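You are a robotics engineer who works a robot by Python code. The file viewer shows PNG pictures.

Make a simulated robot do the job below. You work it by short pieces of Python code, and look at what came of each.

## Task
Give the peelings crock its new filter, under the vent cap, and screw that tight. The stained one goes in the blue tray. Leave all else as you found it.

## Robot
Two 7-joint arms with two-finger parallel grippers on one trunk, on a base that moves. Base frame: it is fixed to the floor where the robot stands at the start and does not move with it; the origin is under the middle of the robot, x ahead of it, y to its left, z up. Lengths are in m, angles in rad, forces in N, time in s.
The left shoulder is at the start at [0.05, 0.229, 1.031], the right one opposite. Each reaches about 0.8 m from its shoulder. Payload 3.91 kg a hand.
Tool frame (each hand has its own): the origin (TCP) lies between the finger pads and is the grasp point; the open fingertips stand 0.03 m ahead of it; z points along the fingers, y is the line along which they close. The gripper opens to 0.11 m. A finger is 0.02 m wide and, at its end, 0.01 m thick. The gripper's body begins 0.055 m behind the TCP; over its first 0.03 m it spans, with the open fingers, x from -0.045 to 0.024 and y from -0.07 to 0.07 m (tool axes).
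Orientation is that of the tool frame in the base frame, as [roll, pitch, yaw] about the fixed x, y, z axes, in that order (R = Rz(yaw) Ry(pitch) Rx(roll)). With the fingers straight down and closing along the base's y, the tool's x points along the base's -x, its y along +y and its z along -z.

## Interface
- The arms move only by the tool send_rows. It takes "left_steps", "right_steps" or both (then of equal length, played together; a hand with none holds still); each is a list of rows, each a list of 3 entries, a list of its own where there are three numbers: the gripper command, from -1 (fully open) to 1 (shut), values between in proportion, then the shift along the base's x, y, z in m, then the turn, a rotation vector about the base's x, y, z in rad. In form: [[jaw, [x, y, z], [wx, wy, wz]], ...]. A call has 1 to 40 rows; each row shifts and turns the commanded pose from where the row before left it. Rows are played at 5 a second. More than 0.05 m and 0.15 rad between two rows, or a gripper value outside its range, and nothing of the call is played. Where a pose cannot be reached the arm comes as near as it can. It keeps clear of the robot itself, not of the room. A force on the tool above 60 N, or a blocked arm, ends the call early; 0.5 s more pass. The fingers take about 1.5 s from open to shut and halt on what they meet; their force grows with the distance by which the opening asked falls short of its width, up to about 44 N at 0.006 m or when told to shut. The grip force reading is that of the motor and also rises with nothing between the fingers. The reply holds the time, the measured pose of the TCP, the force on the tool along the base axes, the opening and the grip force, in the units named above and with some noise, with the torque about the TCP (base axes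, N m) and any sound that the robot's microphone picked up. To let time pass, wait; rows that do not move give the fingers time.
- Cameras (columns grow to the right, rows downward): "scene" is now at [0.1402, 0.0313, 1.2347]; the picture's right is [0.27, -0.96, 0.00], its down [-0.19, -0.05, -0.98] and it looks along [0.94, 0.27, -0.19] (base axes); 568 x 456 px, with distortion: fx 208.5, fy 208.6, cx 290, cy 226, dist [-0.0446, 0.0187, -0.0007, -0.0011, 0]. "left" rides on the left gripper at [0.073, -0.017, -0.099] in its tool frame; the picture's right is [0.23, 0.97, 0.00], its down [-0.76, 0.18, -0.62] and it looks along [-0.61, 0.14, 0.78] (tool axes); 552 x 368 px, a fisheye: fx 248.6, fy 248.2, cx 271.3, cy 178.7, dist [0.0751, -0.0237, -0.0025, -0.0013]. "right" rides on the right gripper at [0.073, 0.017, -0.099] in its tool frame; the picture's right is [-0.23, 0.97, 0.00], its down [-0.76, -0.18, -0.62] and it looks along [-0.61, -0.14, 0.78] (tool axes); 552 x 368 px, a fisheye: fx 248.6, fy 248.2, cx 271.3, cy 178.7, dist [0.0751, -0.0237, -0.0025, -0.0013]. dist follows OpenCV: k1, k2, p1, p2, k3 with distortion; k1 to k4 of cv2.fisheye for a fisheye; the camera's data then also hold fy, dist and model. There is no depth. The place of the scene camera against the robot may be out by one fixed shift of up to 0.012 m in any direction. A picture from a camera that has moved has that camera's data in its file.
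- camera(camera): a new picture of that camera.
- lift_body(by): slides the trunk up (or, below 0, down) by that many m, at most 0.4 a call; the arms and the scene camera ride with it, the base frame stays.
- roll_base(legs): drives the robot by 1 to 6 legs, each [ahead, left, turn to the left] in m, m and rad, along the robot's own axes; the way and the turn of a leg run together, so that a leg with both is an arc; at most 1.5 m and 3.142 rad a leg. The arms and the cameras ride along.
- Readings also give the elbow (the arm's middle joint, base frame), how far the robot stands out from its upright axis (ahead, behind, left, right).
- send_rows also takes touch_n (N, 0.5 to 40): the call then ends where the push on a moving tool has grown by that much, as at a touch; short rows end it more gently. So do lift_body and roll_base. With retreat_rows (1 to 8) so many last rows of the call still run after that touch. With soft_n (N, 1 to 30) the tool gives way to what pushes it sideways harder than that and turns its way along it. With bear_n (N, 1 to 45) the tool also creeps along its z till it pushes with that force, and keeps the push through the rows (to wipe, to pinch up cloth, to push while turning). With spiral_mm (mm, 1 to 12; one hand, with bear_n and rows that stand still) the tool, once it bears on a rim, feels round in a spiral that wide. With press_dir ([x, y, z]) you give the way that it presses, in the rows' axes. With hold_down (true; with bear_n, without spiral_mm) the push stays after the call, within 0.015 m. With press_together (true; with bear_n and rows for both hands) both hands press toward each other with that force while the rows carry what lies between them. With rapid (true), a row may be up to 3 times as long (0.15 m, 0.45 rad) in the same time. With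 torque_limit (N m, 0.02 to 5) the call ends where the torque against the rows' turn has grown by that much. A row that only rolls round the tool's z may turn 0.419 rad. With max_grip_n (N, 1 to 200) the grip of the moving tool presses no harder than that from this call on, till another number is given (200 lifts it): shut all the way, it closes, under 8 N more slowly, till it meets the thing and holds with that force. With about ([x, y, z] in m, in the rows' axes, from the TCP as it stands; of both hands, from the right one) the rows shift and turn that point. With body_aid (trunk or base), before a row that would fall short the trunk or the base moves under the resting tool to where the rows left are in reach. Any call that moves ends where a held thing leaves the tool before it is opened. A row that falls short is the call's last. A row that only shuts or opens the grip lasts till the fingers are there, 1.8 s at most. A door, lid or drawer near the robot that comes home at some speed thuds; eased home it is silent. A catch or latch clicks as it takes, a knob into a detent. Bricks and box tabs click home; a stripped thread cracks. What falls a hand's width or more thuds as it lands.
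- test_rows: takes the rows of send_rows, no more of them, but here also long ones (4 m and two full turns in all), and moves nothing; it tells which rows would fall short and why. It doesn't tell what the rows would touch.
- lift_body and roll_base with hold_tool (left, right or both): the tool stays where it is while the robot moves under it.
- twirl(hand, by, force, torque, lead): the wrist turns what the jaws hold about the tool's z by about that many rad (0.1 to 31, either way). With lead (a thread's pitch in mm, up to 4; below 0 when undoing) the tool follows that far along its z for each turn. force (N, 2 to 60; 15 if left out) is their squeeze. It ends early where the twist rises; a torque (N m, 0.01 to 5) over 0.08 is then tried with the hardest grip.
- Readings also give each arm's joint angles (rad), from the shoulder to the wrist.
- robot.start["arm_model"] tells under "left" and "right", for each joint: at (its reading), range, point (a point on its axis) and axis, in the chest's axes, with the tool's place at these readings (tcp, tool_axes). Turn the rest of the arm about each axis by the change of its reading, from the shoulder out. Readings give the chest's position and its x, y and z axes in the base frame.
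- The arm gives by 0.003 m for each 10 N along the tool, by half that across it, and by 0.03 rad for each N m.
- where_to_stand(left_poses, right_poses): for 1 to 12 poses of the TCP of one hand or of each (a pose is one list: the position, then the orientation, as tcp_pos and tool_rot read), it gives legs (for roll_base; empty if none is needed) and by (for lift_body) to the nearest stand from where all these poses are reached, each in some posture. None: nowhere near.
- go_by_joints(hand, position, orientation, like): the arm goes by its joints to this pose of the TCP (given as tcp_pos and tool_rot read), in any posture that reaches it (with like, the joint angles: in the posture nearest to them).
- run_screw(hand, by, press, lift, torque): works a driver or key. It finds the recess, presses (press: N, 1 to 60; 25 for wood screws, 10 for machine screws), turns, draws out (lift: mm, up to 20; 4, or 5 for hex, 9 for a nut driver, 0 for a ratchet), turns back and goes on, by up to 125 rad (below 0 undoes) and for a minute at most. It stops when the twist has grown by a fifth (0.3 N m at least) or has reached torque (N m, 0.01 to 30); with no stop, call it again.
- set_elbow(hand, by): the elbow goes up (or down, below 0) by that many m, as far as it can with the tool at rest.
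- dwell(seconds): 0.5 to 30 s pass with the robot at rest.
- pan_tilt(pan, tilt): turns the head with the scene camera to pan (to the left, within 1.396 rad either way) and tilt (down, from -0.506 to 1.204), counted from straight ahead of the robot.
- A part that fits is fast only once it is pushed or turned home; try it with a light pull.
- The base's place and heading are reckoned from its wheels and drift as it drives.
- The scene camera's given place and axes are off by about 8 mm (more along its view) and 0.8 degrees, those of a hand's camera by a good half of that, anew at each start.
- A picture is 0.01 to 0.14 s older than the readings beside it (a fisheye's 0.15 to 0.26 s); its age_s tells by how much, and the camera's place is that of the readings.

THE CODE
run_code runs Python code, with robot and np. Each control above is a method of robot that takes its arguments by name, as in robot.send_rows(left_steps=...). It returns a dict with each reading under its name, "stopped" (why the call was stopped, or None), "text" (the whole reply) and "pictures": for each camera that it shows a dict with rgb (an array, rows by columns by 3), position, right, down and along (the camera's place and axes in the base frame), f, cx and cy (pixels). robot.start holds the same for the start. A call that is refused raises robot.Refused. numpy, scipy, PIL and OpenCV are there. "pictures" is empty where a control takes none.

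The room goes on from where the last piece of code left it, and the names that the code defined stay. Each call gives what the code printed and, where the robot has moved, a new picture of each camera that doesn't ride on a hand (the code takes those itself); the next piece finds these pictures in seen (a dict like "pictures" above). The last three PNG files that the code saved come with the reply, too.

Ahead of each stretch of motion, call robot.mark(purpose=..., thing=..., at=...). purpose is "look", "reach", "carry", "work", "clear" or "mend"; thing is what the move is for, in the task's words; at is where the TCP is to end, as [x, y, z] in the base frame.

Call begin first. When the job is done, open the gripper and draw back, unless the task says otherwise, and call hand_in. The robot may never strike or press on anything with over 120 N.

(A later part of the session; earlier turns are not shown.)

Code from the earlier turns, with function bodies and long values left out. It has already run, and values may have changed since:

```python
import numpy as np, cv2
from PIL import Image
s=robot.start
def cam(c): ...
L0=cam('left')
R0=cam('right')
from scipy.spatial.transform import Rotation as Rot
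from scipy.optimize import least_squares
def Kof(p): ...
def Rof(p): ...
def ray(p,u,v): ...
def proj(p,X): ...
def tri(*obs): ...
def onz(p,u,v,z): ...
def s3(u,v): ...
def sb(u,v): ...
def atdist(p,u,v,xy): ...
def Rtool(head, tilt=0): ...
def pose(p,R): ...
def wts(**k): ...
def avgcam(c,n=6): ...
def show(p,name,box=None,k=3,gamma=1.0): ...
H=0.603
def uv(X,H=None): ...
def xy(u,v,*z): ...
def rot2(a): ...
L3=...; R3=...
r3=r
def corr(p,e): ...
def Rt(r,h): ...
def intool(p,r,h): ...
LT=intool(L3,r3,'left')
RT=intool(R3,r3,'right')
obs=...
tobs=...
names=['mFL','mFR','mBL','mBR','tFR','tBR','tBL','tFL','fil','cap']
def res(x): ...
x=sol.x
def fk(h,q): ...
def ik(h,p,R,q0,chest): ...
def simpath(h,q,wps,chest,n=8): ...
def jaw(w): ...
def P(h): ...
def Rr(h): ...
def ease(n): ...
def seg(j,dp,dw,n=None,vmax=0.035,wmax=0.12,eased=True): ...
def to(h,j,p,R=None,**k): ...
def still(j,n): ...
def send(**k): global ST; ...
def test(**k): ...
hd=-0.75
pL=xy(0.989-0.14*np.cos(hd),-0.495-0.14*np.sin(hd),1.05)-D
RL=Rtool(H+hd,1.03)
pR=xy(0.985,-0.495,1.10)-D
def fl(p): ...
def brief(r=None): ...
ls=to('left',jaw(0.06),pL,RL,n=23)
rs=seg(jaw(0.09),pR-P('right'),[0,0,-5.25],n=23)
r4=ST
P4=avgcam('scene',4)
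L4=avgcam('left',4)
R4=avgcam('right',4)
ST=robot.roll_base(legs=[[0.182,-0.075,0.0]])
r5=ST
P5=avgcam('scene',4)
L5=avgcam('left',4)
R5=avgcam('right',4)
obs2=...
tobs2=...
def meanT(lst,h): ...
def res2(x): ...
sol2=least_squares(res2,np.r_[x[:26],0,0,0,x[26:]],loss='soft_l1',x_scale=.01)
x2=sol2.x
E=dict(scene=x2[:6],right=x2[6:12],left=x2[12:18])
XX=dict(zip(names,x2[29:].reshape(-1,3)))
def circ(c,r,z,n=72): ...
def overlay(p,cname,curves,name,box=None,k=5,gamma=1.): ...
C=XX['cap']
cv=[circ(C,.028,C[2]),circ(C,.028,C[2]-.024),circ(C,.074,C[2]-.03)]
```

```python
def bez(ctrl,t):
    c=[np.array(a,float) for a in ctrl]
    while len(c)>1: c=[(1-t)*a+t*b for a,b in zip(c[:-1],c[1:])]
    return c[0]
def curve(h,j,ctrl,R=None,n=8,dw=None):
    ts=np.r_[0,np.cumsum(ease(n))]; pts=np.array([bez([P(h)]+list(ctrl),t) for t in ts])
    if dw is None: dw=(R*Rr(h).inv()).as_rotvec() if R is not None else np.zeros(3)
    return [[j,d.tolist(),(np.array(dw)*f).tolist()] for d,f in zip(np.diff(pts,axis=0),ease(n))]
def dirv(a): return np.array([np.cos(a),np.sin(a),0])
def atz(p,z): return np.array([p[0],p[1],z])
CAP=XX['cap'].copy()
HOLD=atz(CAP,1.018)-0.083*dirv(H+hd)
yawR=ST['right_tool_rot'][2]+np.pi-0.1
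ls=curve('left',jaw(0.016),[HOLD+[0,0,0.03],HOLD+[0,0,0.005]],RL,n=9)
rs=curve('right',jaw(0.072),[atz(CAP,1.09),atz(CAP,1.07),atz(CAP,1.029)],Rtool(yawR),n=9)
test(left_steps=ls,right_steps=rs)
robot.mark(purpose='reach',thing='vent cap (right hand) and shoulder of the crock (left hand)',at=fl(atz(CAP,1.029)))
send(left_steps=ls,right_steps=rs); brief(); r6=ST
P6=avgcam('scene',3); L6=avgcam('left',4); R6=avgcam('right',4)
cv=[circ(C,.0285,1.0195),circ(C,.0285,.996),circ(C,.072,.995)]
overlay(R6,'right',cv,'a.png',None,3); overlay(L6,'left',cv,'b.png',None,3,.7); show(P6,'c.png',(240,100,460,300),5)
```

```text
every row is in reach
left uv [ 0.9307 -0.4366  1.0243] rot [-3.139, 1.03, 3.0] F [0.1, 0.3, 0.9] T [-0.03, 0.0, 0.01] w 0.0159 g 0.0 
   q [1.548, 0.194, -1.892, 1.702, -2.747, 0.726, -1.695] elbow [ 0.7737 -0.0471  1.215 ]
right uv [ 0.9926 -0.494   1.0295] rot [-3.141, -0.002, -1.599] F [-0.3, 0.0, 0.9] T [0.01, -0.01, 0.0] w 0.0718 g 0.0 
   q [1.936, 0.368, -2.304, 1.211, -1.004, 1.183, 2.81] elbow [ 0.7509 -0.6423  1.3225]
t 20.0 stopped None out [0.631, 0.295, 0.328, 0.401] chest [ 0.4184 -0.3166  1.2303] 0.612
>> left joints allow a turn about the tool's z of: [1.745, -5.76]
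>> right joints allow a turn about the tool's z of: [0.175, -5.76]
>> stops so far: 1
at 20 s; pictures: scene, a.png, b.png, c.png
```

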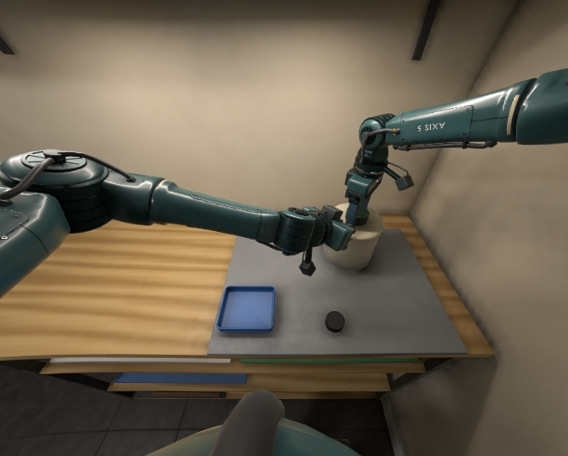

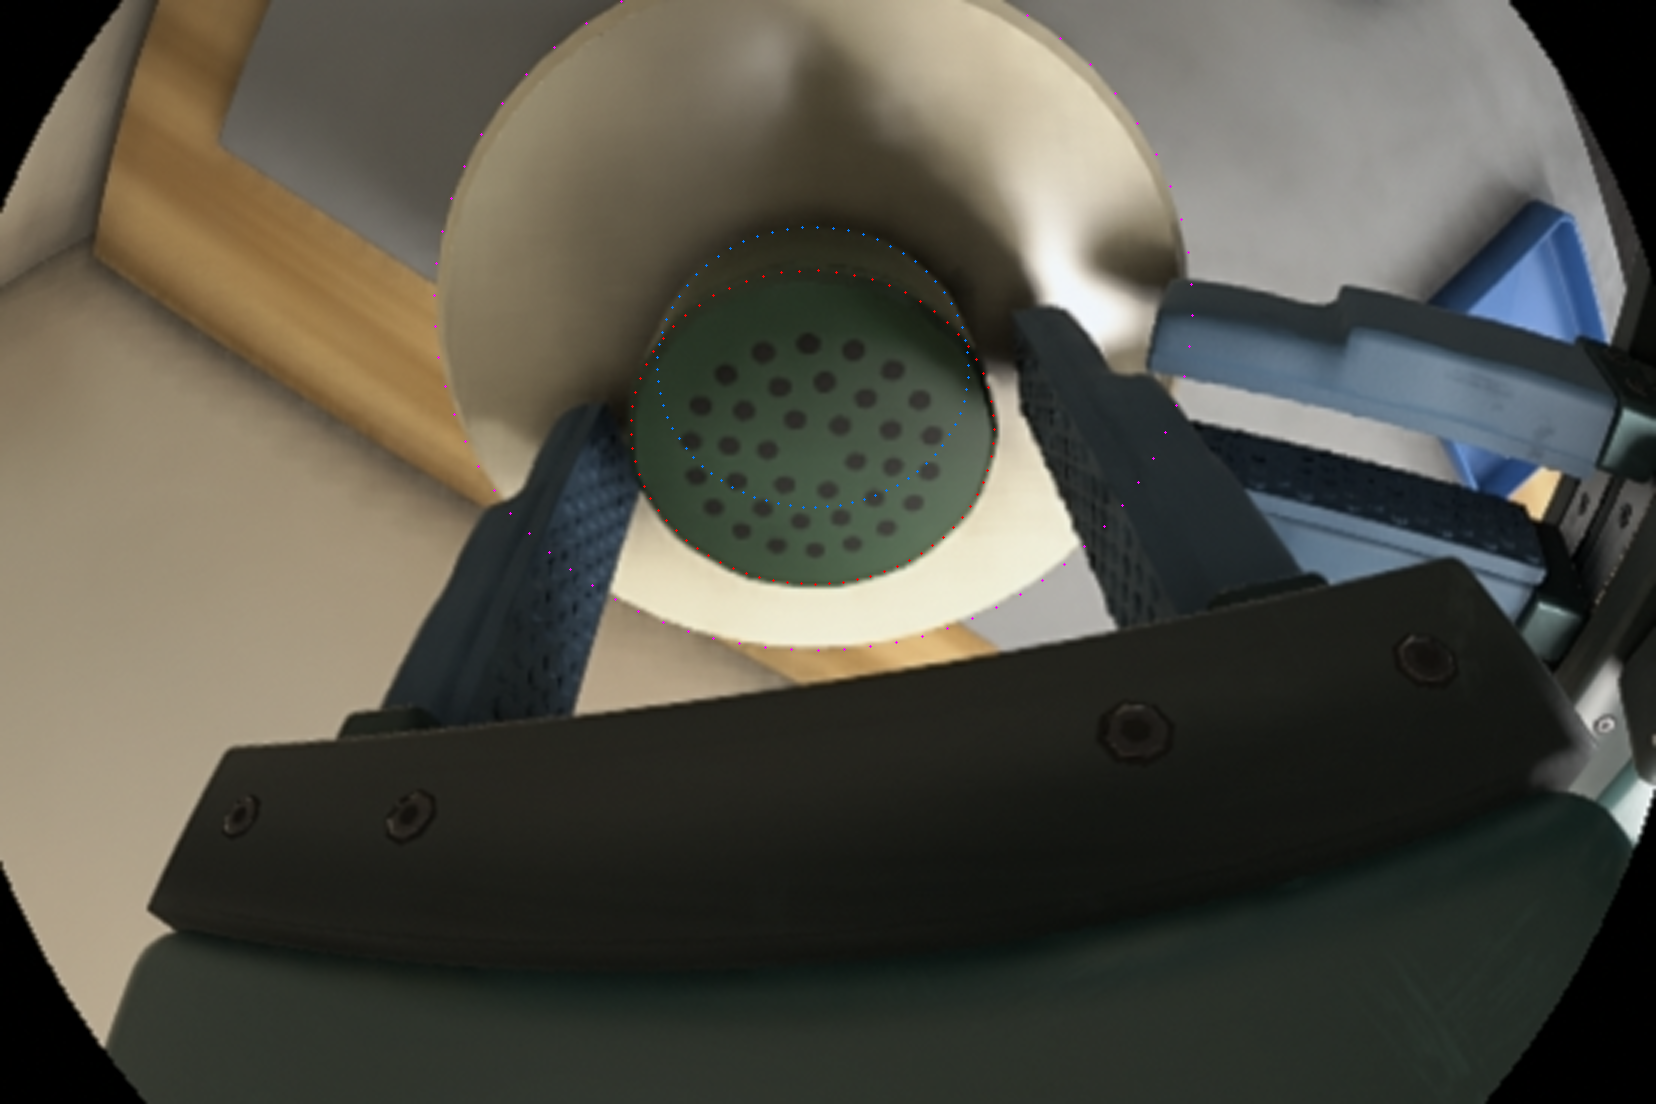

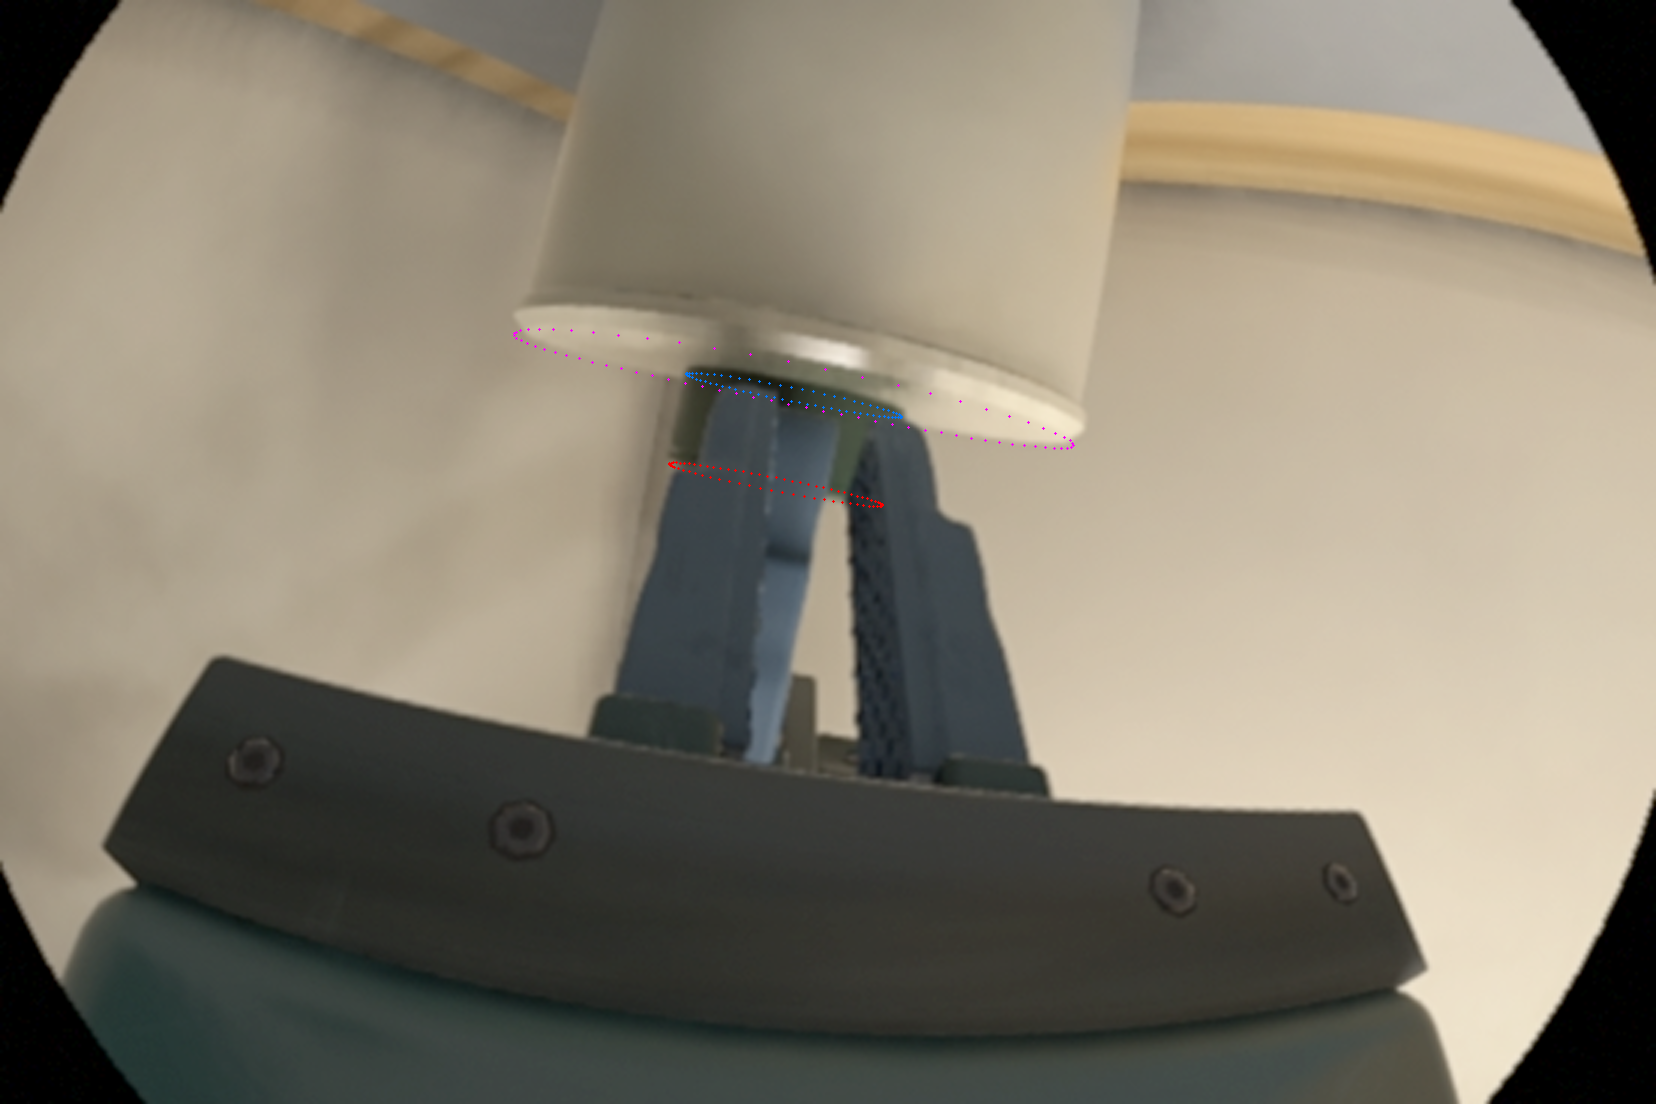

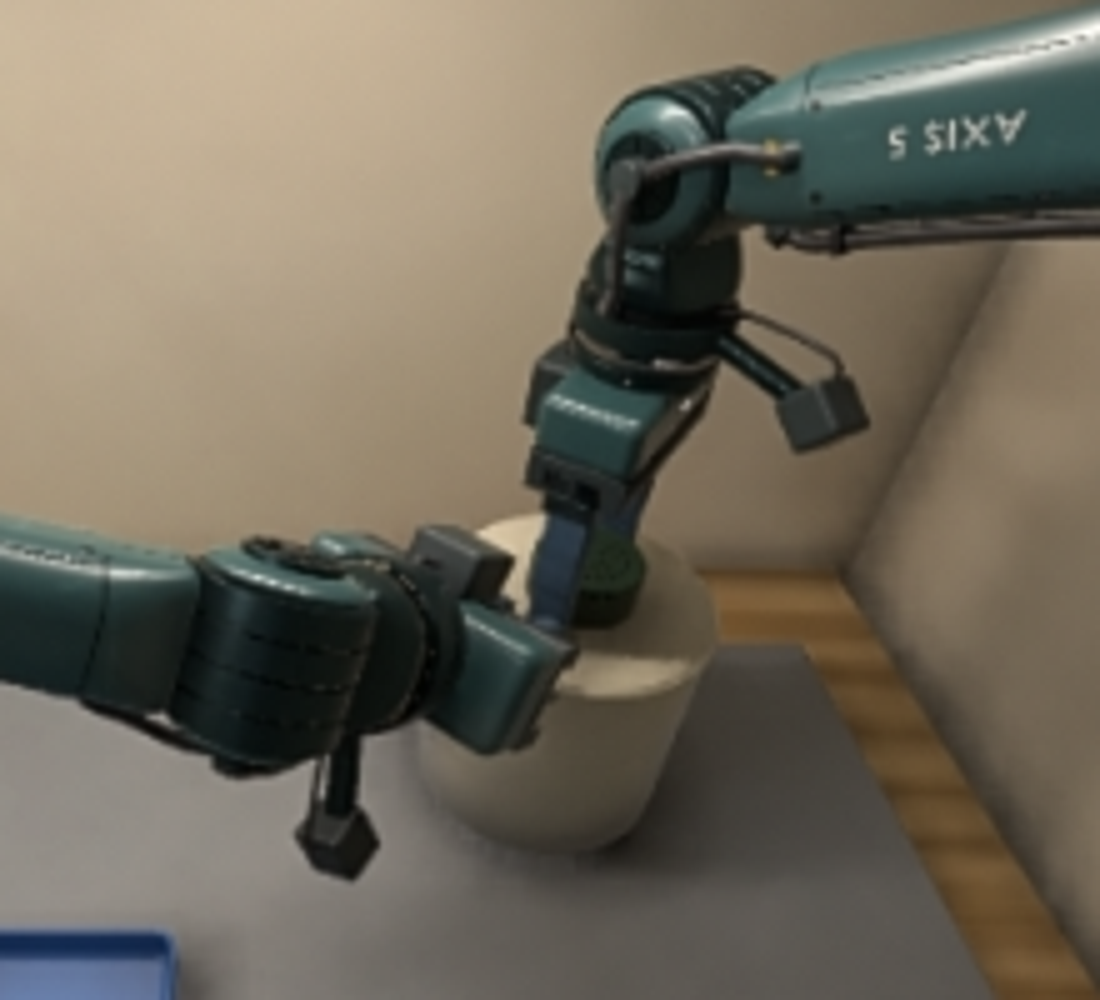

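```python
q=corr(R6,E['right'])
for z in(1.0185,1.0195): 
    X=onz(q,*s3(811,455),z); print(X,'in tool',Rr('right').inv().apply(X-P('right')))
print(tri((q,*s3(811,455)),(corr(R5,E['right']),*s3(730.3,352))))
robot.mark(purpose='work',thing='peelings crock (hold it down)',at=fl(HOLD))
jl=jaw(0.016)
send(left_steps=seg(jl,0.002*dirv(H+hd),[0,0,0],n=2)+still(jl,4),bear_n=18,press_dir=[0,0,-1],hold_down=True); brief()
```

```text
[1.0975 0.1568 1.0185] in tool [-0.0009  0.0002  0.011 ]
[1.0974 0.1562 1.0195] in tool [-0.0003  0.0003  0.01  ]
(array([1.0964, 0.1534, 1.0242]), [0.0002, 0.0002])
left uv [ 0.9313 -0.4392  1.0176] rot [3.139, 1.054, 2.994] F [0.1, 0.5, 17.6] T [-0.08, -0.35, -0.01] w 0.0159 g 0.1 
   q [1.51, 0.19, -1.885, 1.682, -2.812, 0.719, -1.679] elbow [ 0.7755 -0.0446  1.2054]
right uv [ 0.9908 -0.4941  1.0299] rot [-3.139, 0.0, -1.599] F [0.0, 0.2, 0.6] T [0.0, -0.03, -0.03] w 0.0718 g 0.1 
   q [1.936, 0.368, -2.304, 1.211, -1.004, 1.183, 2.81] elbow [ 0.7509 -0.6423  1.3225]
t 21.3 stopped None out [0.63, 0.295, 0.328, 0.401] chest [ 0.4159 -0.3164  1.2312] 0.612
>> left joints allow a turn about the tool's z of: [1.571, -5.76]
>> stops so far: 1
at 21 s; pictures: scene
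```

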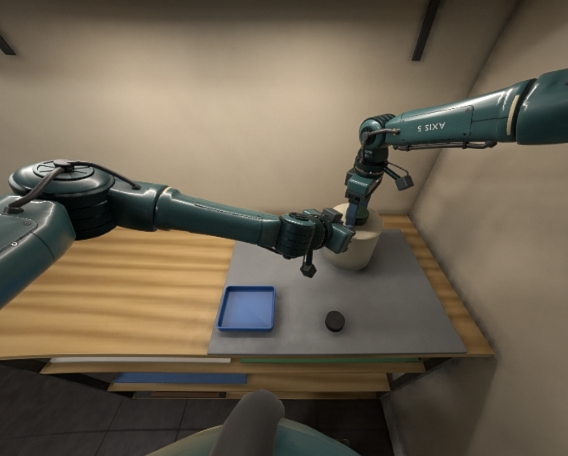

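```python
def line(tag=''):
    r=ST; print(tag,'R',uv(r['right_tcp_pos']),'q7',r['right_joint angles'][6],'F',r['right_force'],'T',r['right_ft_torque'],'w',r['right_gripper_width'],r['right_grasp_force'],'| L',uv(r['left_tcp_pos']),'F',r['left_force'],'T',r['left_ft_torque'],r['left_gripper_width'],r['stopped'])
    known=('t:','left','right','trunk travel','robot x','stands out','chest ','head pan','stops so')
    for l in r['text'].splitlines():
        if not l.startswith(known): print('>>',l)
robot.mark(purpose='work',thing='vent cap (unscrew)',at=fl(atz(CAP,1.033)))
send(right_steps=still(1,1)); line('grip'); r7=ST
R7=avgcam('right',3); L7=avgcam('left',3)
if np.linalg.norm(ST['right_force'])<15:
    send(right_steps=seg(1,[0,0,0],[0,0,0.2],n=2)); line('0.2')
R8=avgcam('right',3)
show(R7,'a.png',k=2); show(R8,'b.png',k=2); show(L7,'c.png',k=2)
```

```text
grip R [ 0.9916 -0.4959  1.0307] q7 2.812 F [3.2, -0.7, -0.2] T [0.17, -0.11, 0.0] w 0.0577 43.7 | L [ 0.9317 -0.4396  1.0175] F [0.2, 0.4, 16.6] T [-0.07, -0.38, -0.02] 0.0159 None
0.2 R [ 0.9916 -0.4957  1.0309] q7 2.627 F [3.1, 1.0, 0.5] T [-0.04, 0.07, -0.03] w 0.0577 43.7 | L [ 0.9316 -0.4396  1.0176] F [0.0, 0.4, 18.2] T [-0.07, -0.37, -0.04] 0.0159 None
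at 24 s; pictures: scene, a.png, b.png, c.png
```

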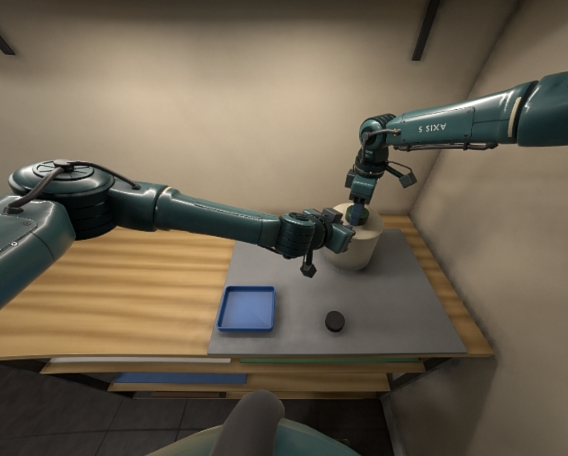

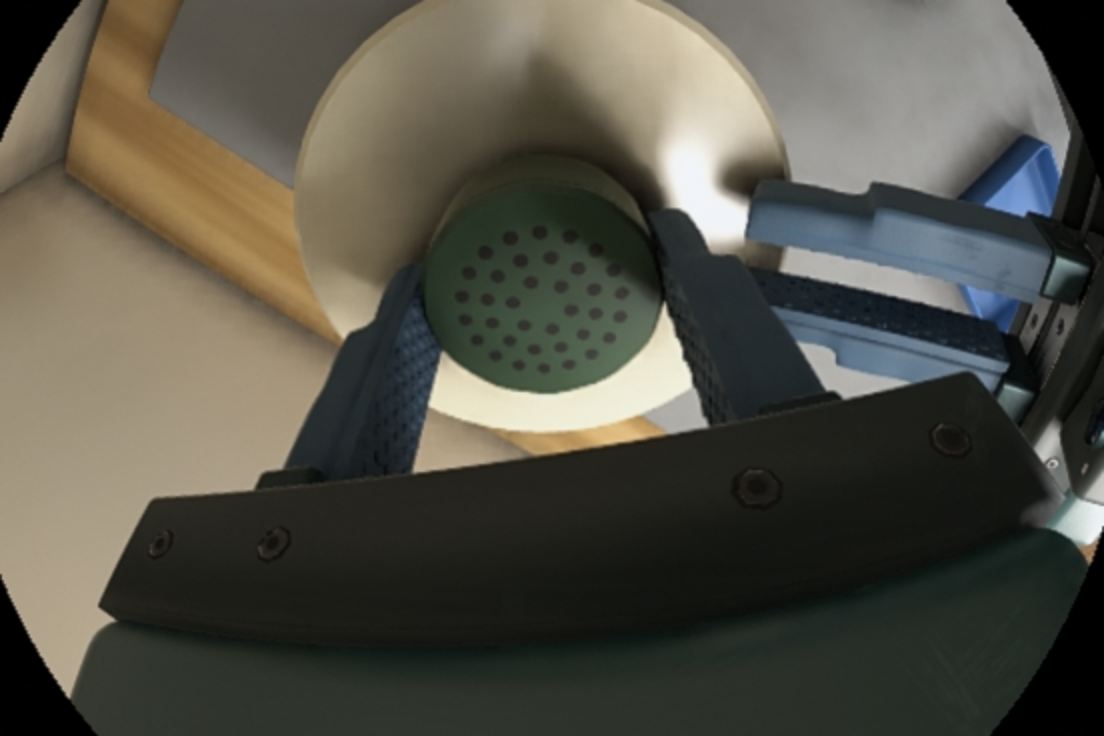

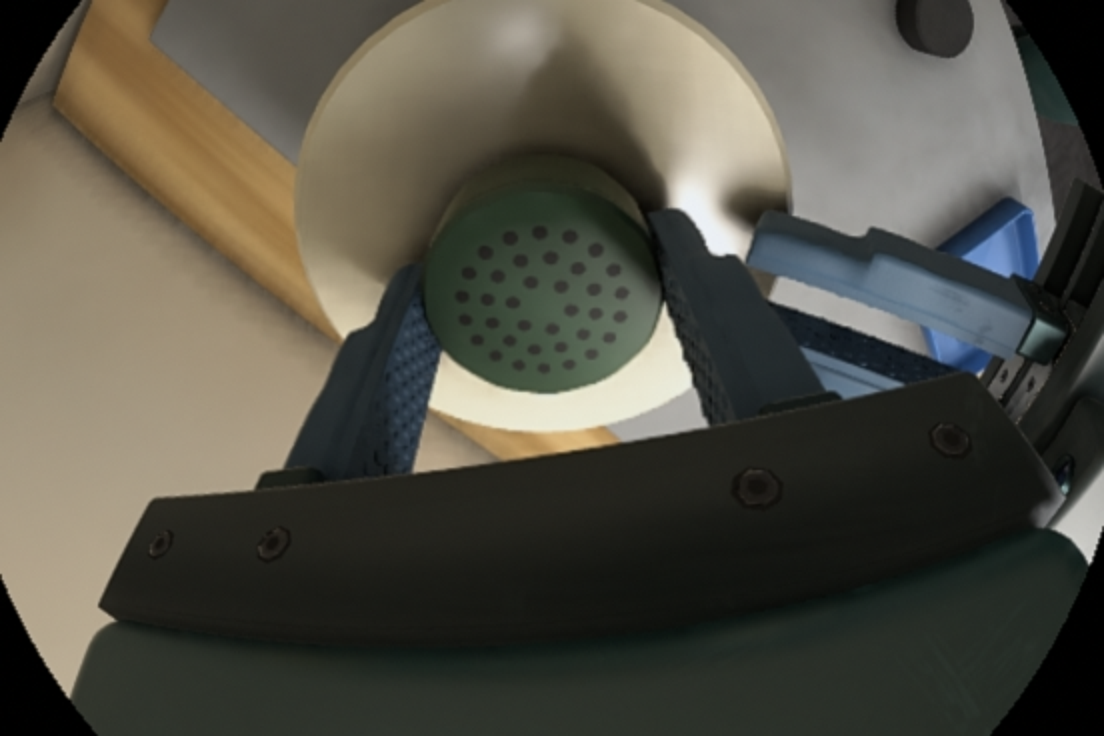

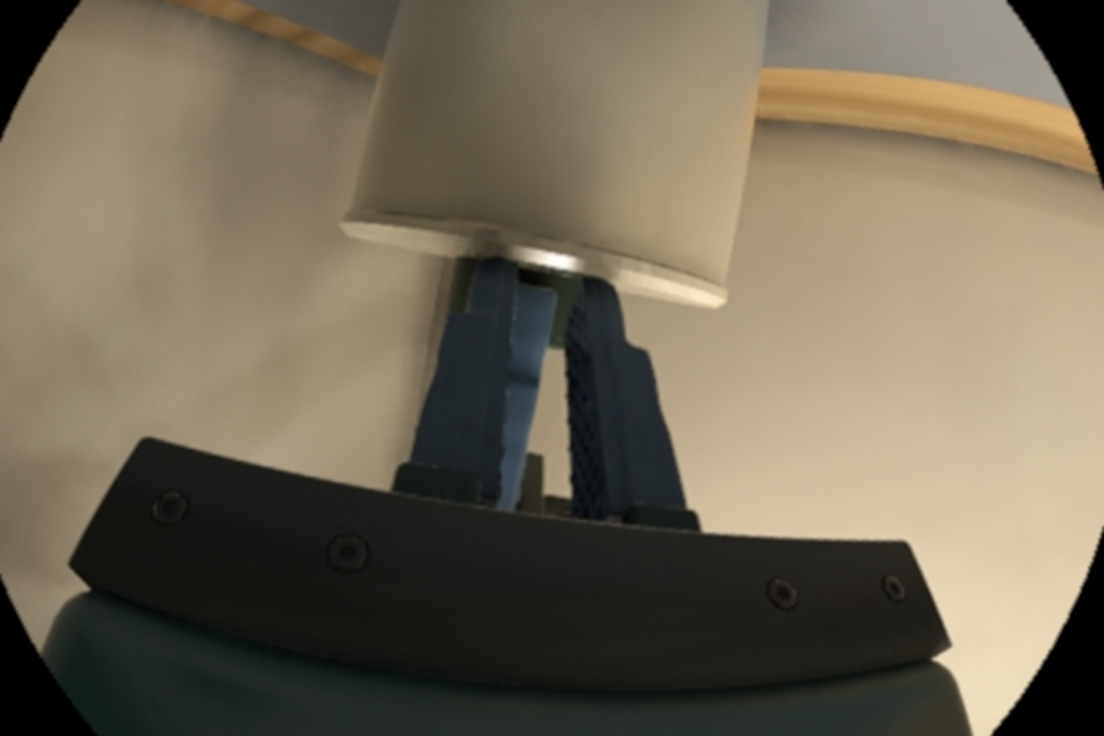

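```python
def spin(a,dz,n,**k):
    rows=seg(1,[0,0,dz],[0,0,a],n=n,eased=False)
    try: send(right_steps=rows,**k)
    except robot.Refused as e:
        print('refused',e); send(right_steps=rows,rapid=True,**k)
spin(2.7,2.7*0.003/6.283,9,torque_limit=0.8); line('2.9'); r9=ST
if not ST['stopped'] and np.linalg.norm(ST['right_force'])<14:
    dz=2.8*0.003/6.283+np.clip(2*ST['right_force'][2]*0.0003,-0.001,0.003)
    spin(2.8,dz,9,torque_limit=0.8); line('5.7')
r10=ST; brief()
R10=avgcam('right',3); L10=avgcam('left',3)
show(R10,'a.png',k=2); show(L10,'b.png',(160,80,380,220),k=6,gamma=.7); show(L7,'c.png',(160,80,380,220),k=6,gamma=.7)
```

```text
2.9 R [ 0.991  -0.4946  1.0314] q7 -0.017 F [3.4, -1.0, 0.7] T [-0.05, 0.12, -0.06] w 0.0577 44.1 | L [ 0.9315 -0.4395  1.0176] F [0.5, 0.2, 18.0] T [-0.07, -0.37, -0.01] 0.0159 None
5.7 R [ 0.9912 -0.4939  1.0325] q7 -2.796 F [2.9, 0.6, -0.4] T [-0.07, 0.05, -0.04] w 0.0577 43.7 | L [ 0.9316 -0.4394  1.0175] F [0.4, 0.9, 17.2] T [-0.07, -0.37, -0.02] 0.0159 None
left uv [ 0.9316 -0.4394  1.0175] rot [3.141, 1.054, 2.994] F [0.4, 0.9, 17.2] T [-0.07, -0.37, -0.02] w 0.0159 g 0.1 
   q [1.508, 0.19, -1.883, 1.681, -2.813, 0.719, -1.679] elbow [ 0.7732 -0.047   1.2075]
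right uv [ 0.9912 -0.4939  1.0325] rot [-3.136, 0.0, -2.176] F [2.9, 0.6, -0.4] T [-0.07, 0.05, -0.04] w 0.0577 g 43.7 
   q [1.684, 0.492, -1.805, 1.211, -1.417, 1.44, -2.796] elbow [ 0.7532 -0.6714  1.2597]
t 27.9 stopped None out [0.619, 0.295, 0.328, 0.427] chest [ 0.4176 -0.3155  1.2316] 0.612
>> right joints allow a turn about the tool's z of: [5.934, -0.175]
>> stops so far: 1
at 28 s; pictures: scene, a.png, b.png, c.png
```

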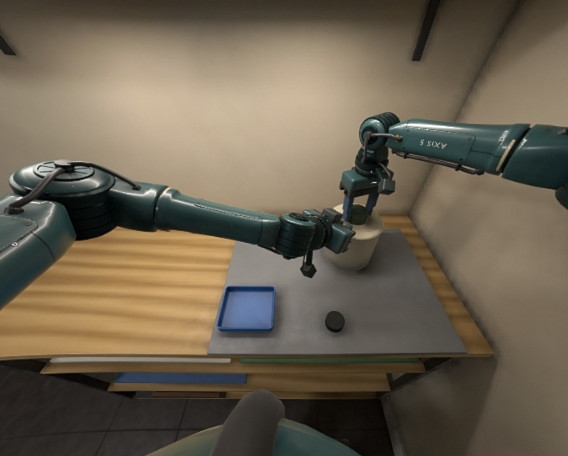

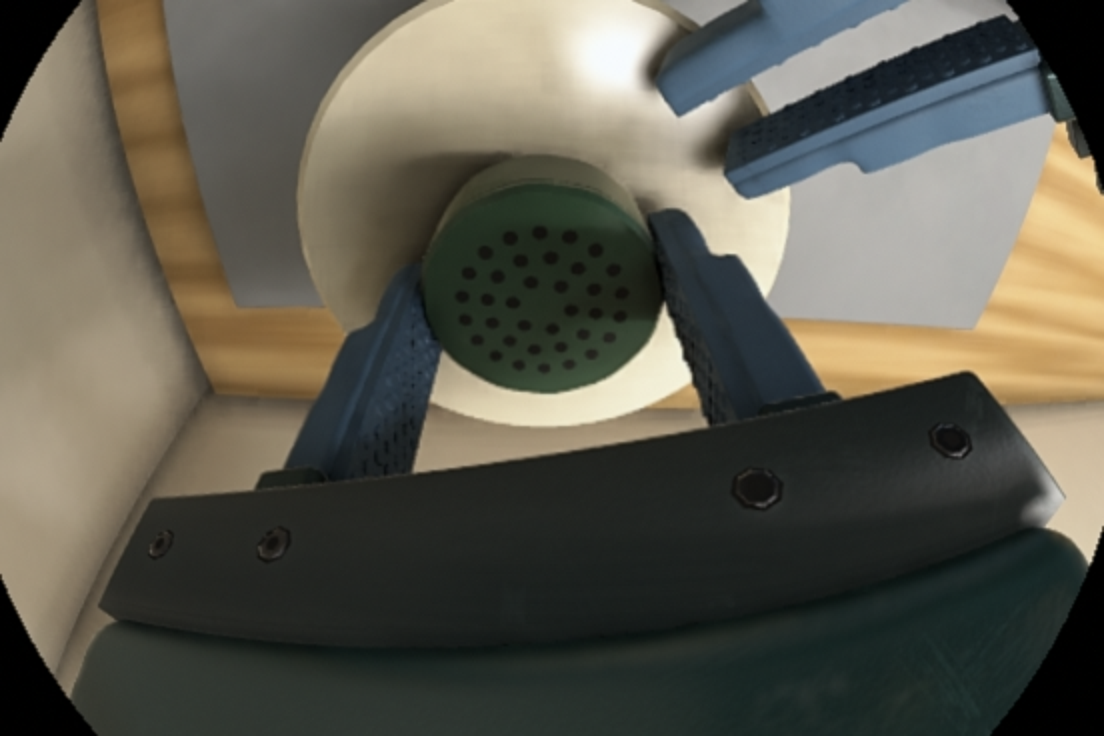

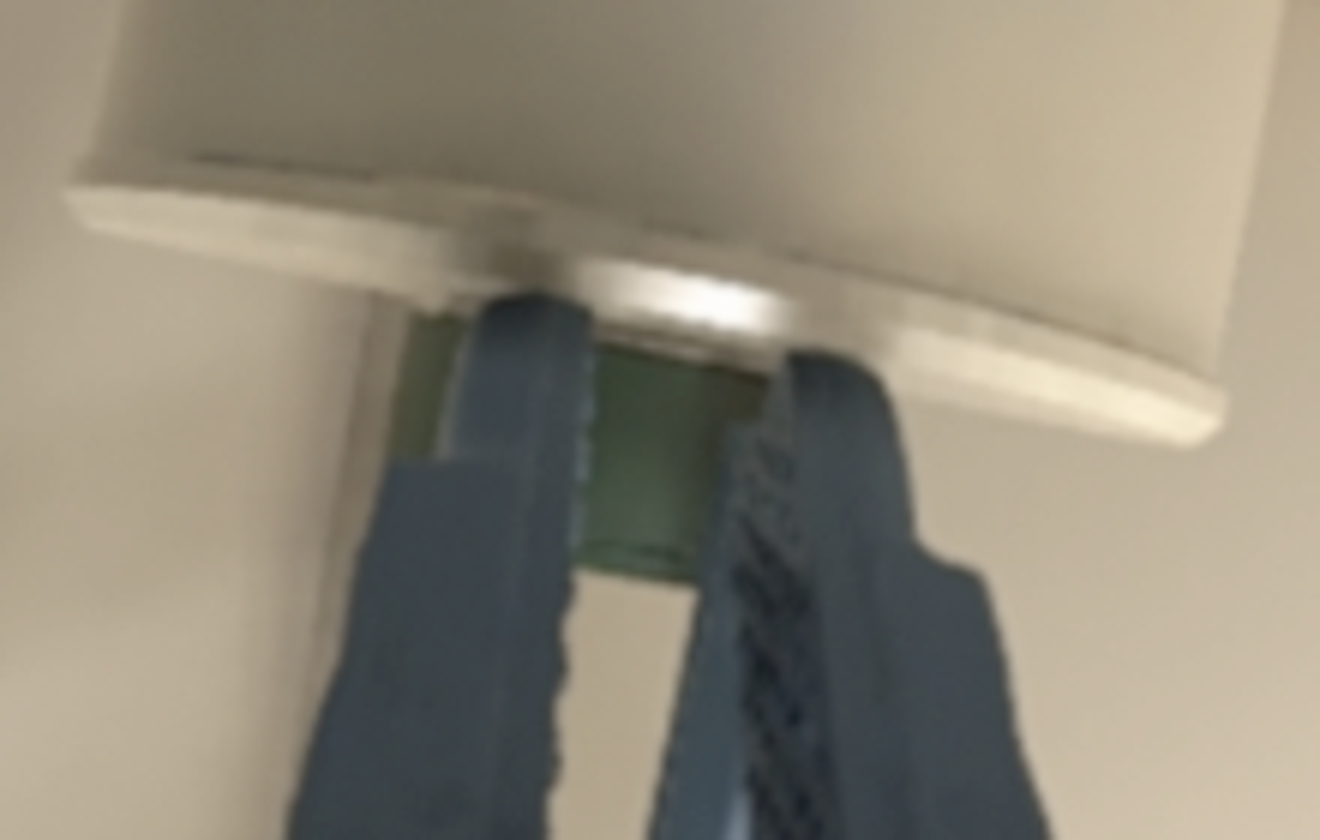

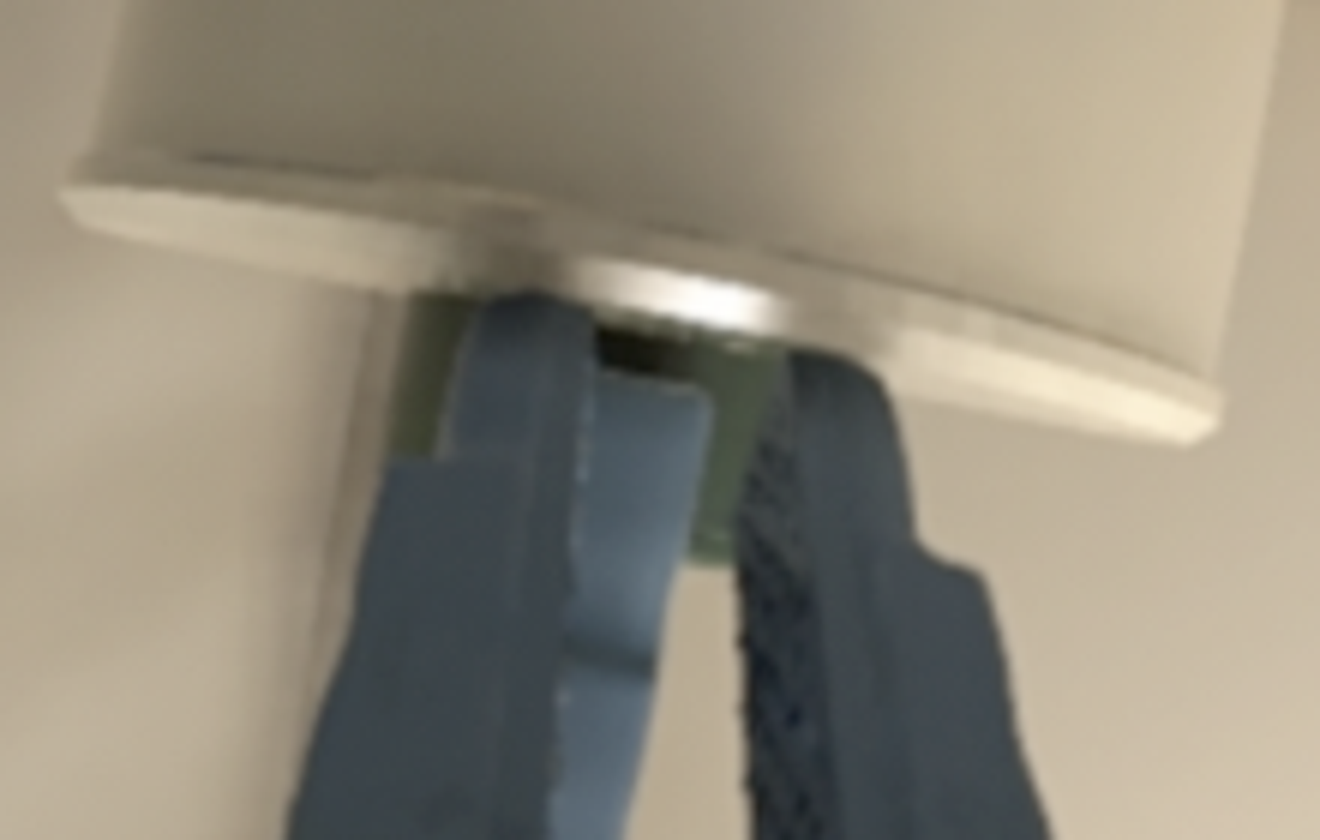

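```python
robot.mark(purpose='carry',thing='vent cap (lift off)',at=fl(atz(CAP,1.0725)))
send(right_steps=seg(1,[0,0,0.004],[0,0,0],n=2,eased=False)+seg(1,[0,0,0.036],[0,0,0],n=7,eased=False),touch_n=6); line('lift'); r11=ST
R11=avgcam('right',3); L11=avgcam('left',4); P11=avgcam('scene',4)
show(R11,'a.png',k=2); show(L11,'b.png',(160,80,380,220),k=6,gamma=.7); show(P11,'c.png',(300,160,420,280),8)
```

```text
lift R [ 0.9911 -0.4941  1.0324] q7 -2.794 F [0.8, -0.5, -0.3] T [-0.05, 0.04, 0.06] w 0.0577 43.7 | L [ 0.9316 -0.4394  1.0176] F [-1.2, 0.6, 16.5] T [-0.04, -0.35, -0.02] 0.0159 stopped in row 3 (right hand): the force on the tool changed by as much as was asked; the commanded pose now lies on the row's line, as far along as the tool got
>> stopped in row 3 (right hand): the force on the tool changed by as much as was asked; the commanded pose now lies on the row's line, as far along as the tool got
at 29 s; pictures: scene, a.png, b.png, c.png
```

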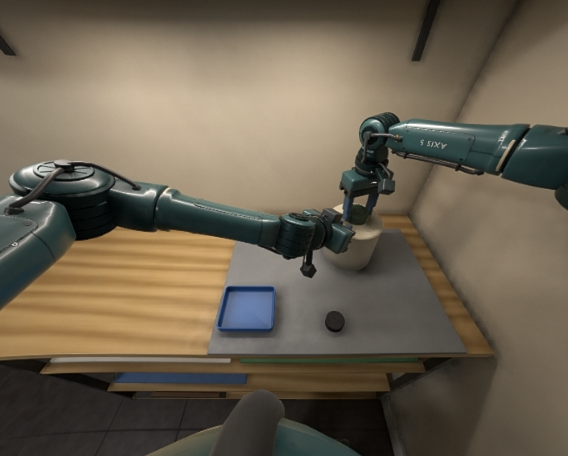

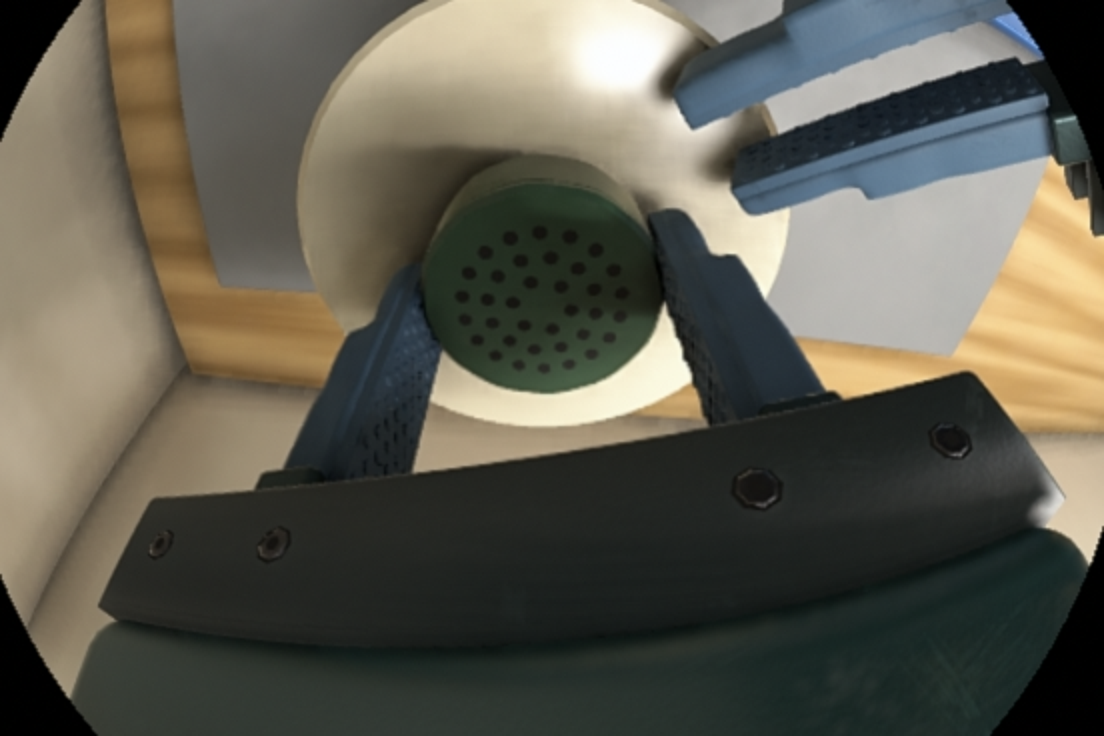

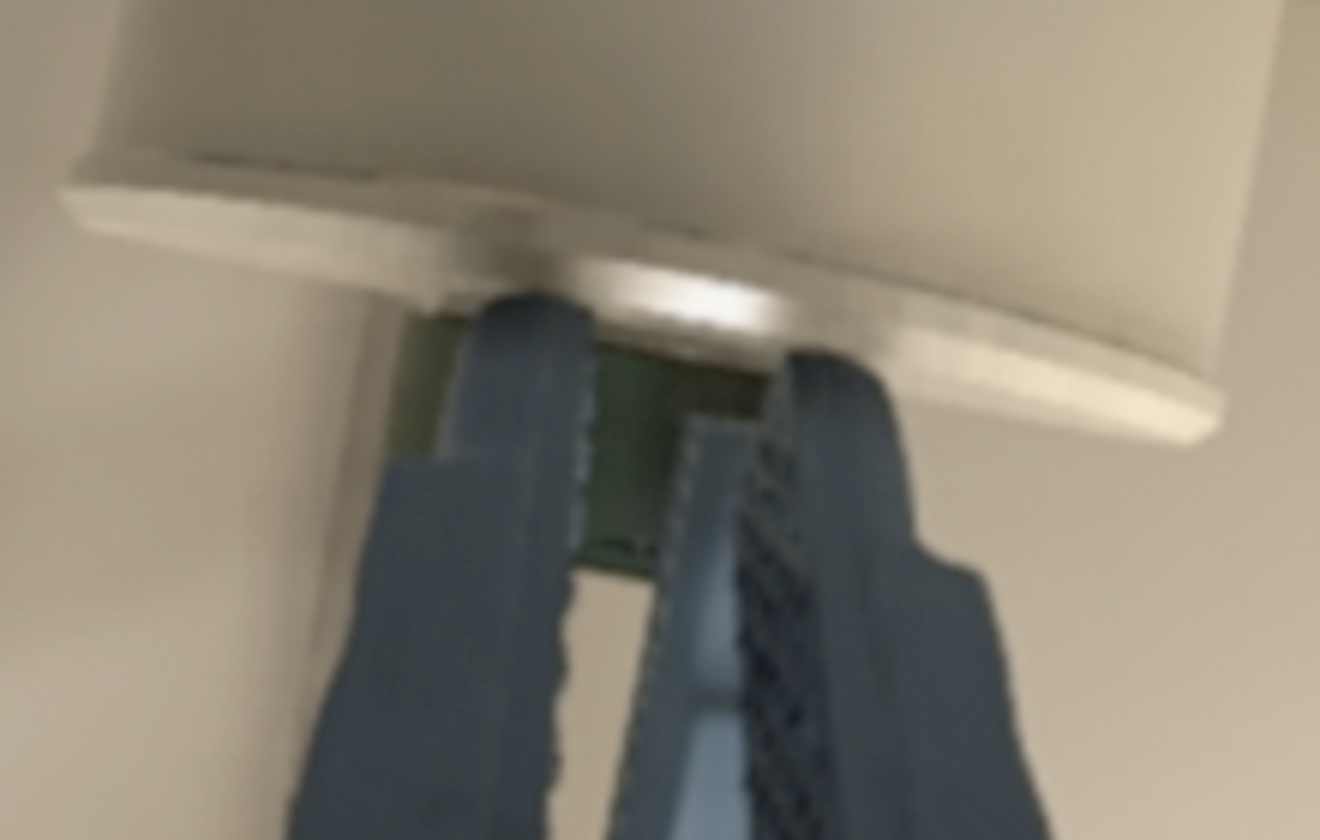

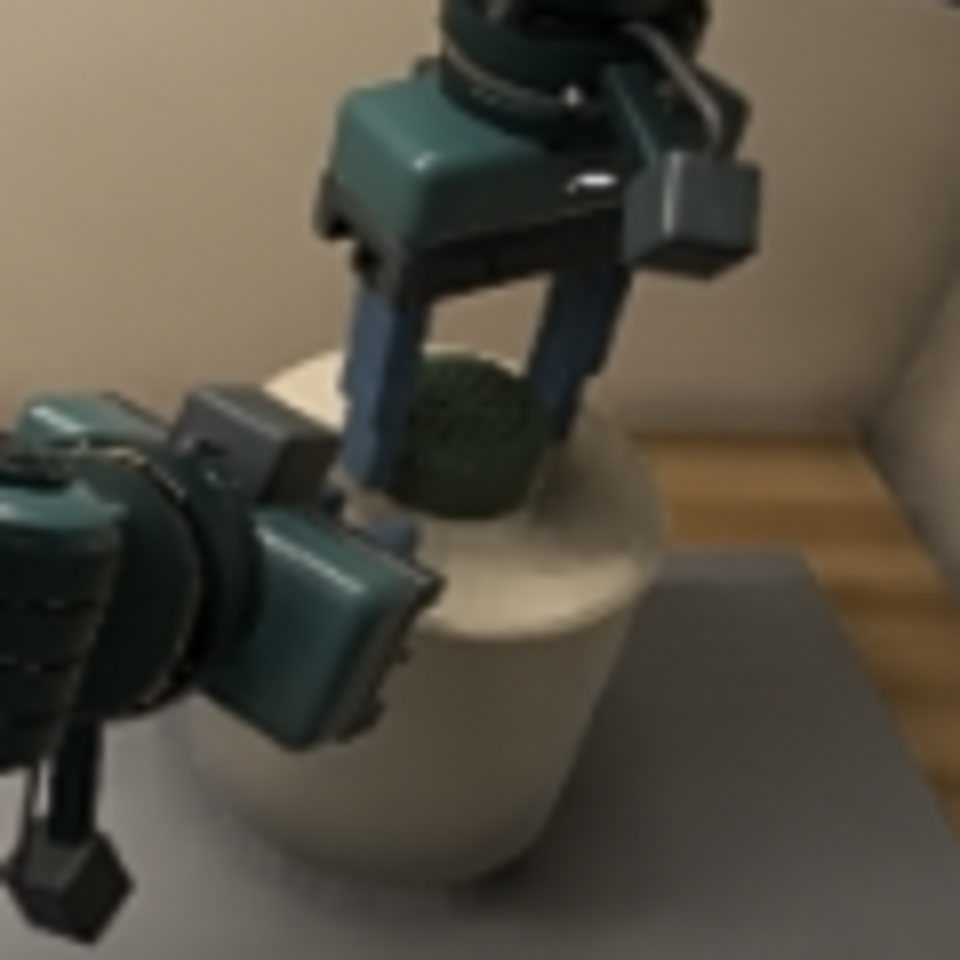

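```python
brief()
robot.mark(purpose='work',thing='vent cap (unscrew, second stroke)',at=fl(atz(CAP,1.0345)))
jo=jaw(0.068)
send(right_steps=still(jo,1)+seg(jo,[0,0,0],[0,0,-4.2],n=11,eased=False)+still(jo,1)); line('back'); r12=ST
if not ST['stopped']:
    send(right_steps=still(1,1)); line('grip'); r13=ST; R13=avgcam('right',2)
    if np.linalg.norm(ST['right_force'])<12:
        spin(4.2,4.2*0.003/6.283,13,torque_limit=0.8); line('9.8')
r14=ST; brief()
R14=avgcam('right',3); L14=avgcam('left',4)
show(R14,'a.png',k=2); show(L14,'b.png',(160,80,380,220),k=6,gamma=.7)
```

```text
left uv [ 0.9316 -0.4394  1.0176] rot [3.139, 1.054, 2.994] F [-1.2, 0.6, 16.5] T [-0.04, -0.35, -0.02] w 0.0159 g 0.0 
   q [1.508, 0.19, -1.883, 1.681, -2.813, 0.719, -1.679] elbow [ 0.7732 -0.047   1.2075]
right uv [ 0.9911 -0.4941  1.0324] rot [-3.137, 0.0, -2.18] F [0.8, -0.5, -0.3] T [-0.05, 0.04, 0.06] w 0.0577 g 43.7 
   q [1.682, 0.49, -1.803, 1.21, -1.417, 1.442, -2.794] elbow [ 0.7532 -0.6714  1.2597]
t 29.1 stopped stopped in row 3 (right hand): the force on the tool changed by as much as was asked; the commanded pose now lies on the row's line, as far along as the tool got out [0.619, 0.295, 0.328, 0.427] chest [ 0.4174 -0.3156  1.2316] 0.612
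>> right joints allow a turn about the tool's z of: [5.934, -0.175]
>> stops so far: 1
>> stopped in row 3 (right hand): the force on the tool changed by as much as was asked; the commanded pose now lies on the row's line, as far along as the tool got
back R [ 0.9911 -0.4935  1.0322] q7 1.377 F [0.8, -0.6, -0.1] T [0.04, 0.0, -0.03] w 0.068 0.2 | L [ 0.9314 -0.4393  1.0176] F [0.5, 0.1, 16.6] T [-0.09, -0.34, -0.01] 0.0159 None
grip R [ 0.9909 -0.494   1.0321] q7 1.375 F [-2.1, -0.5, 0.8] T [-0.01, 0.07, -0.02] w 0.0578 43.8 | L [ 0.9313 -0.4393  1.0176] F [-0.7, 0.1, 17.1] T [-0.06, -0.38, 0.05] 0.0159 None
9.8 R [ 0.992  -0.4943  1.0347] q7 -2.798 F [0.6, 0.9, 0.2] T [-0.03, 0.04, -0.06] w 0.0578 43.9 | L [ 0.9315 -0.4394  1.0175] F [-0.1, -0.4, 17.3] T [-0.07, -0.39, 0.0] 0.0159 None
left uv [ 0.9315 -0.4394  1.0175] rot [3.139, 1.054, 2.994] F [-0.1, -0.4, 17.3] T [-0.07, -0.39, 0.0] w 0.0159 g 0.1 
   q [1.503, 0.19, -1.885, 1.679, -2.819, 0.717, -1.679] elbow [ 0.7746 -0.0444  1.2062]
right uv [ 0.992  -0.4943  1.0347] rot [-3.142, -0.001, -2.182] F [0.6, 0.9, 0.2] T [-0.03, 0.04, -0.06] w 0.0578 g 43.9 
   q [1.674, 0.492, -1.787, 1.203, -1.422, 1.45, -2.798] elbow [ 0.7516 -0.6699  1.2565]
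t 36.9 stopped None out [0.62, 0.295, 0.328, 0.427] chest [ 0.4175 -0.3158  1.2338] 0.612
>> right joints allow a turn about the tool's z of: [5.934, -0.175]
>> stops so far: 1
at 37 s; pictures: scene, a.png, b.png
```

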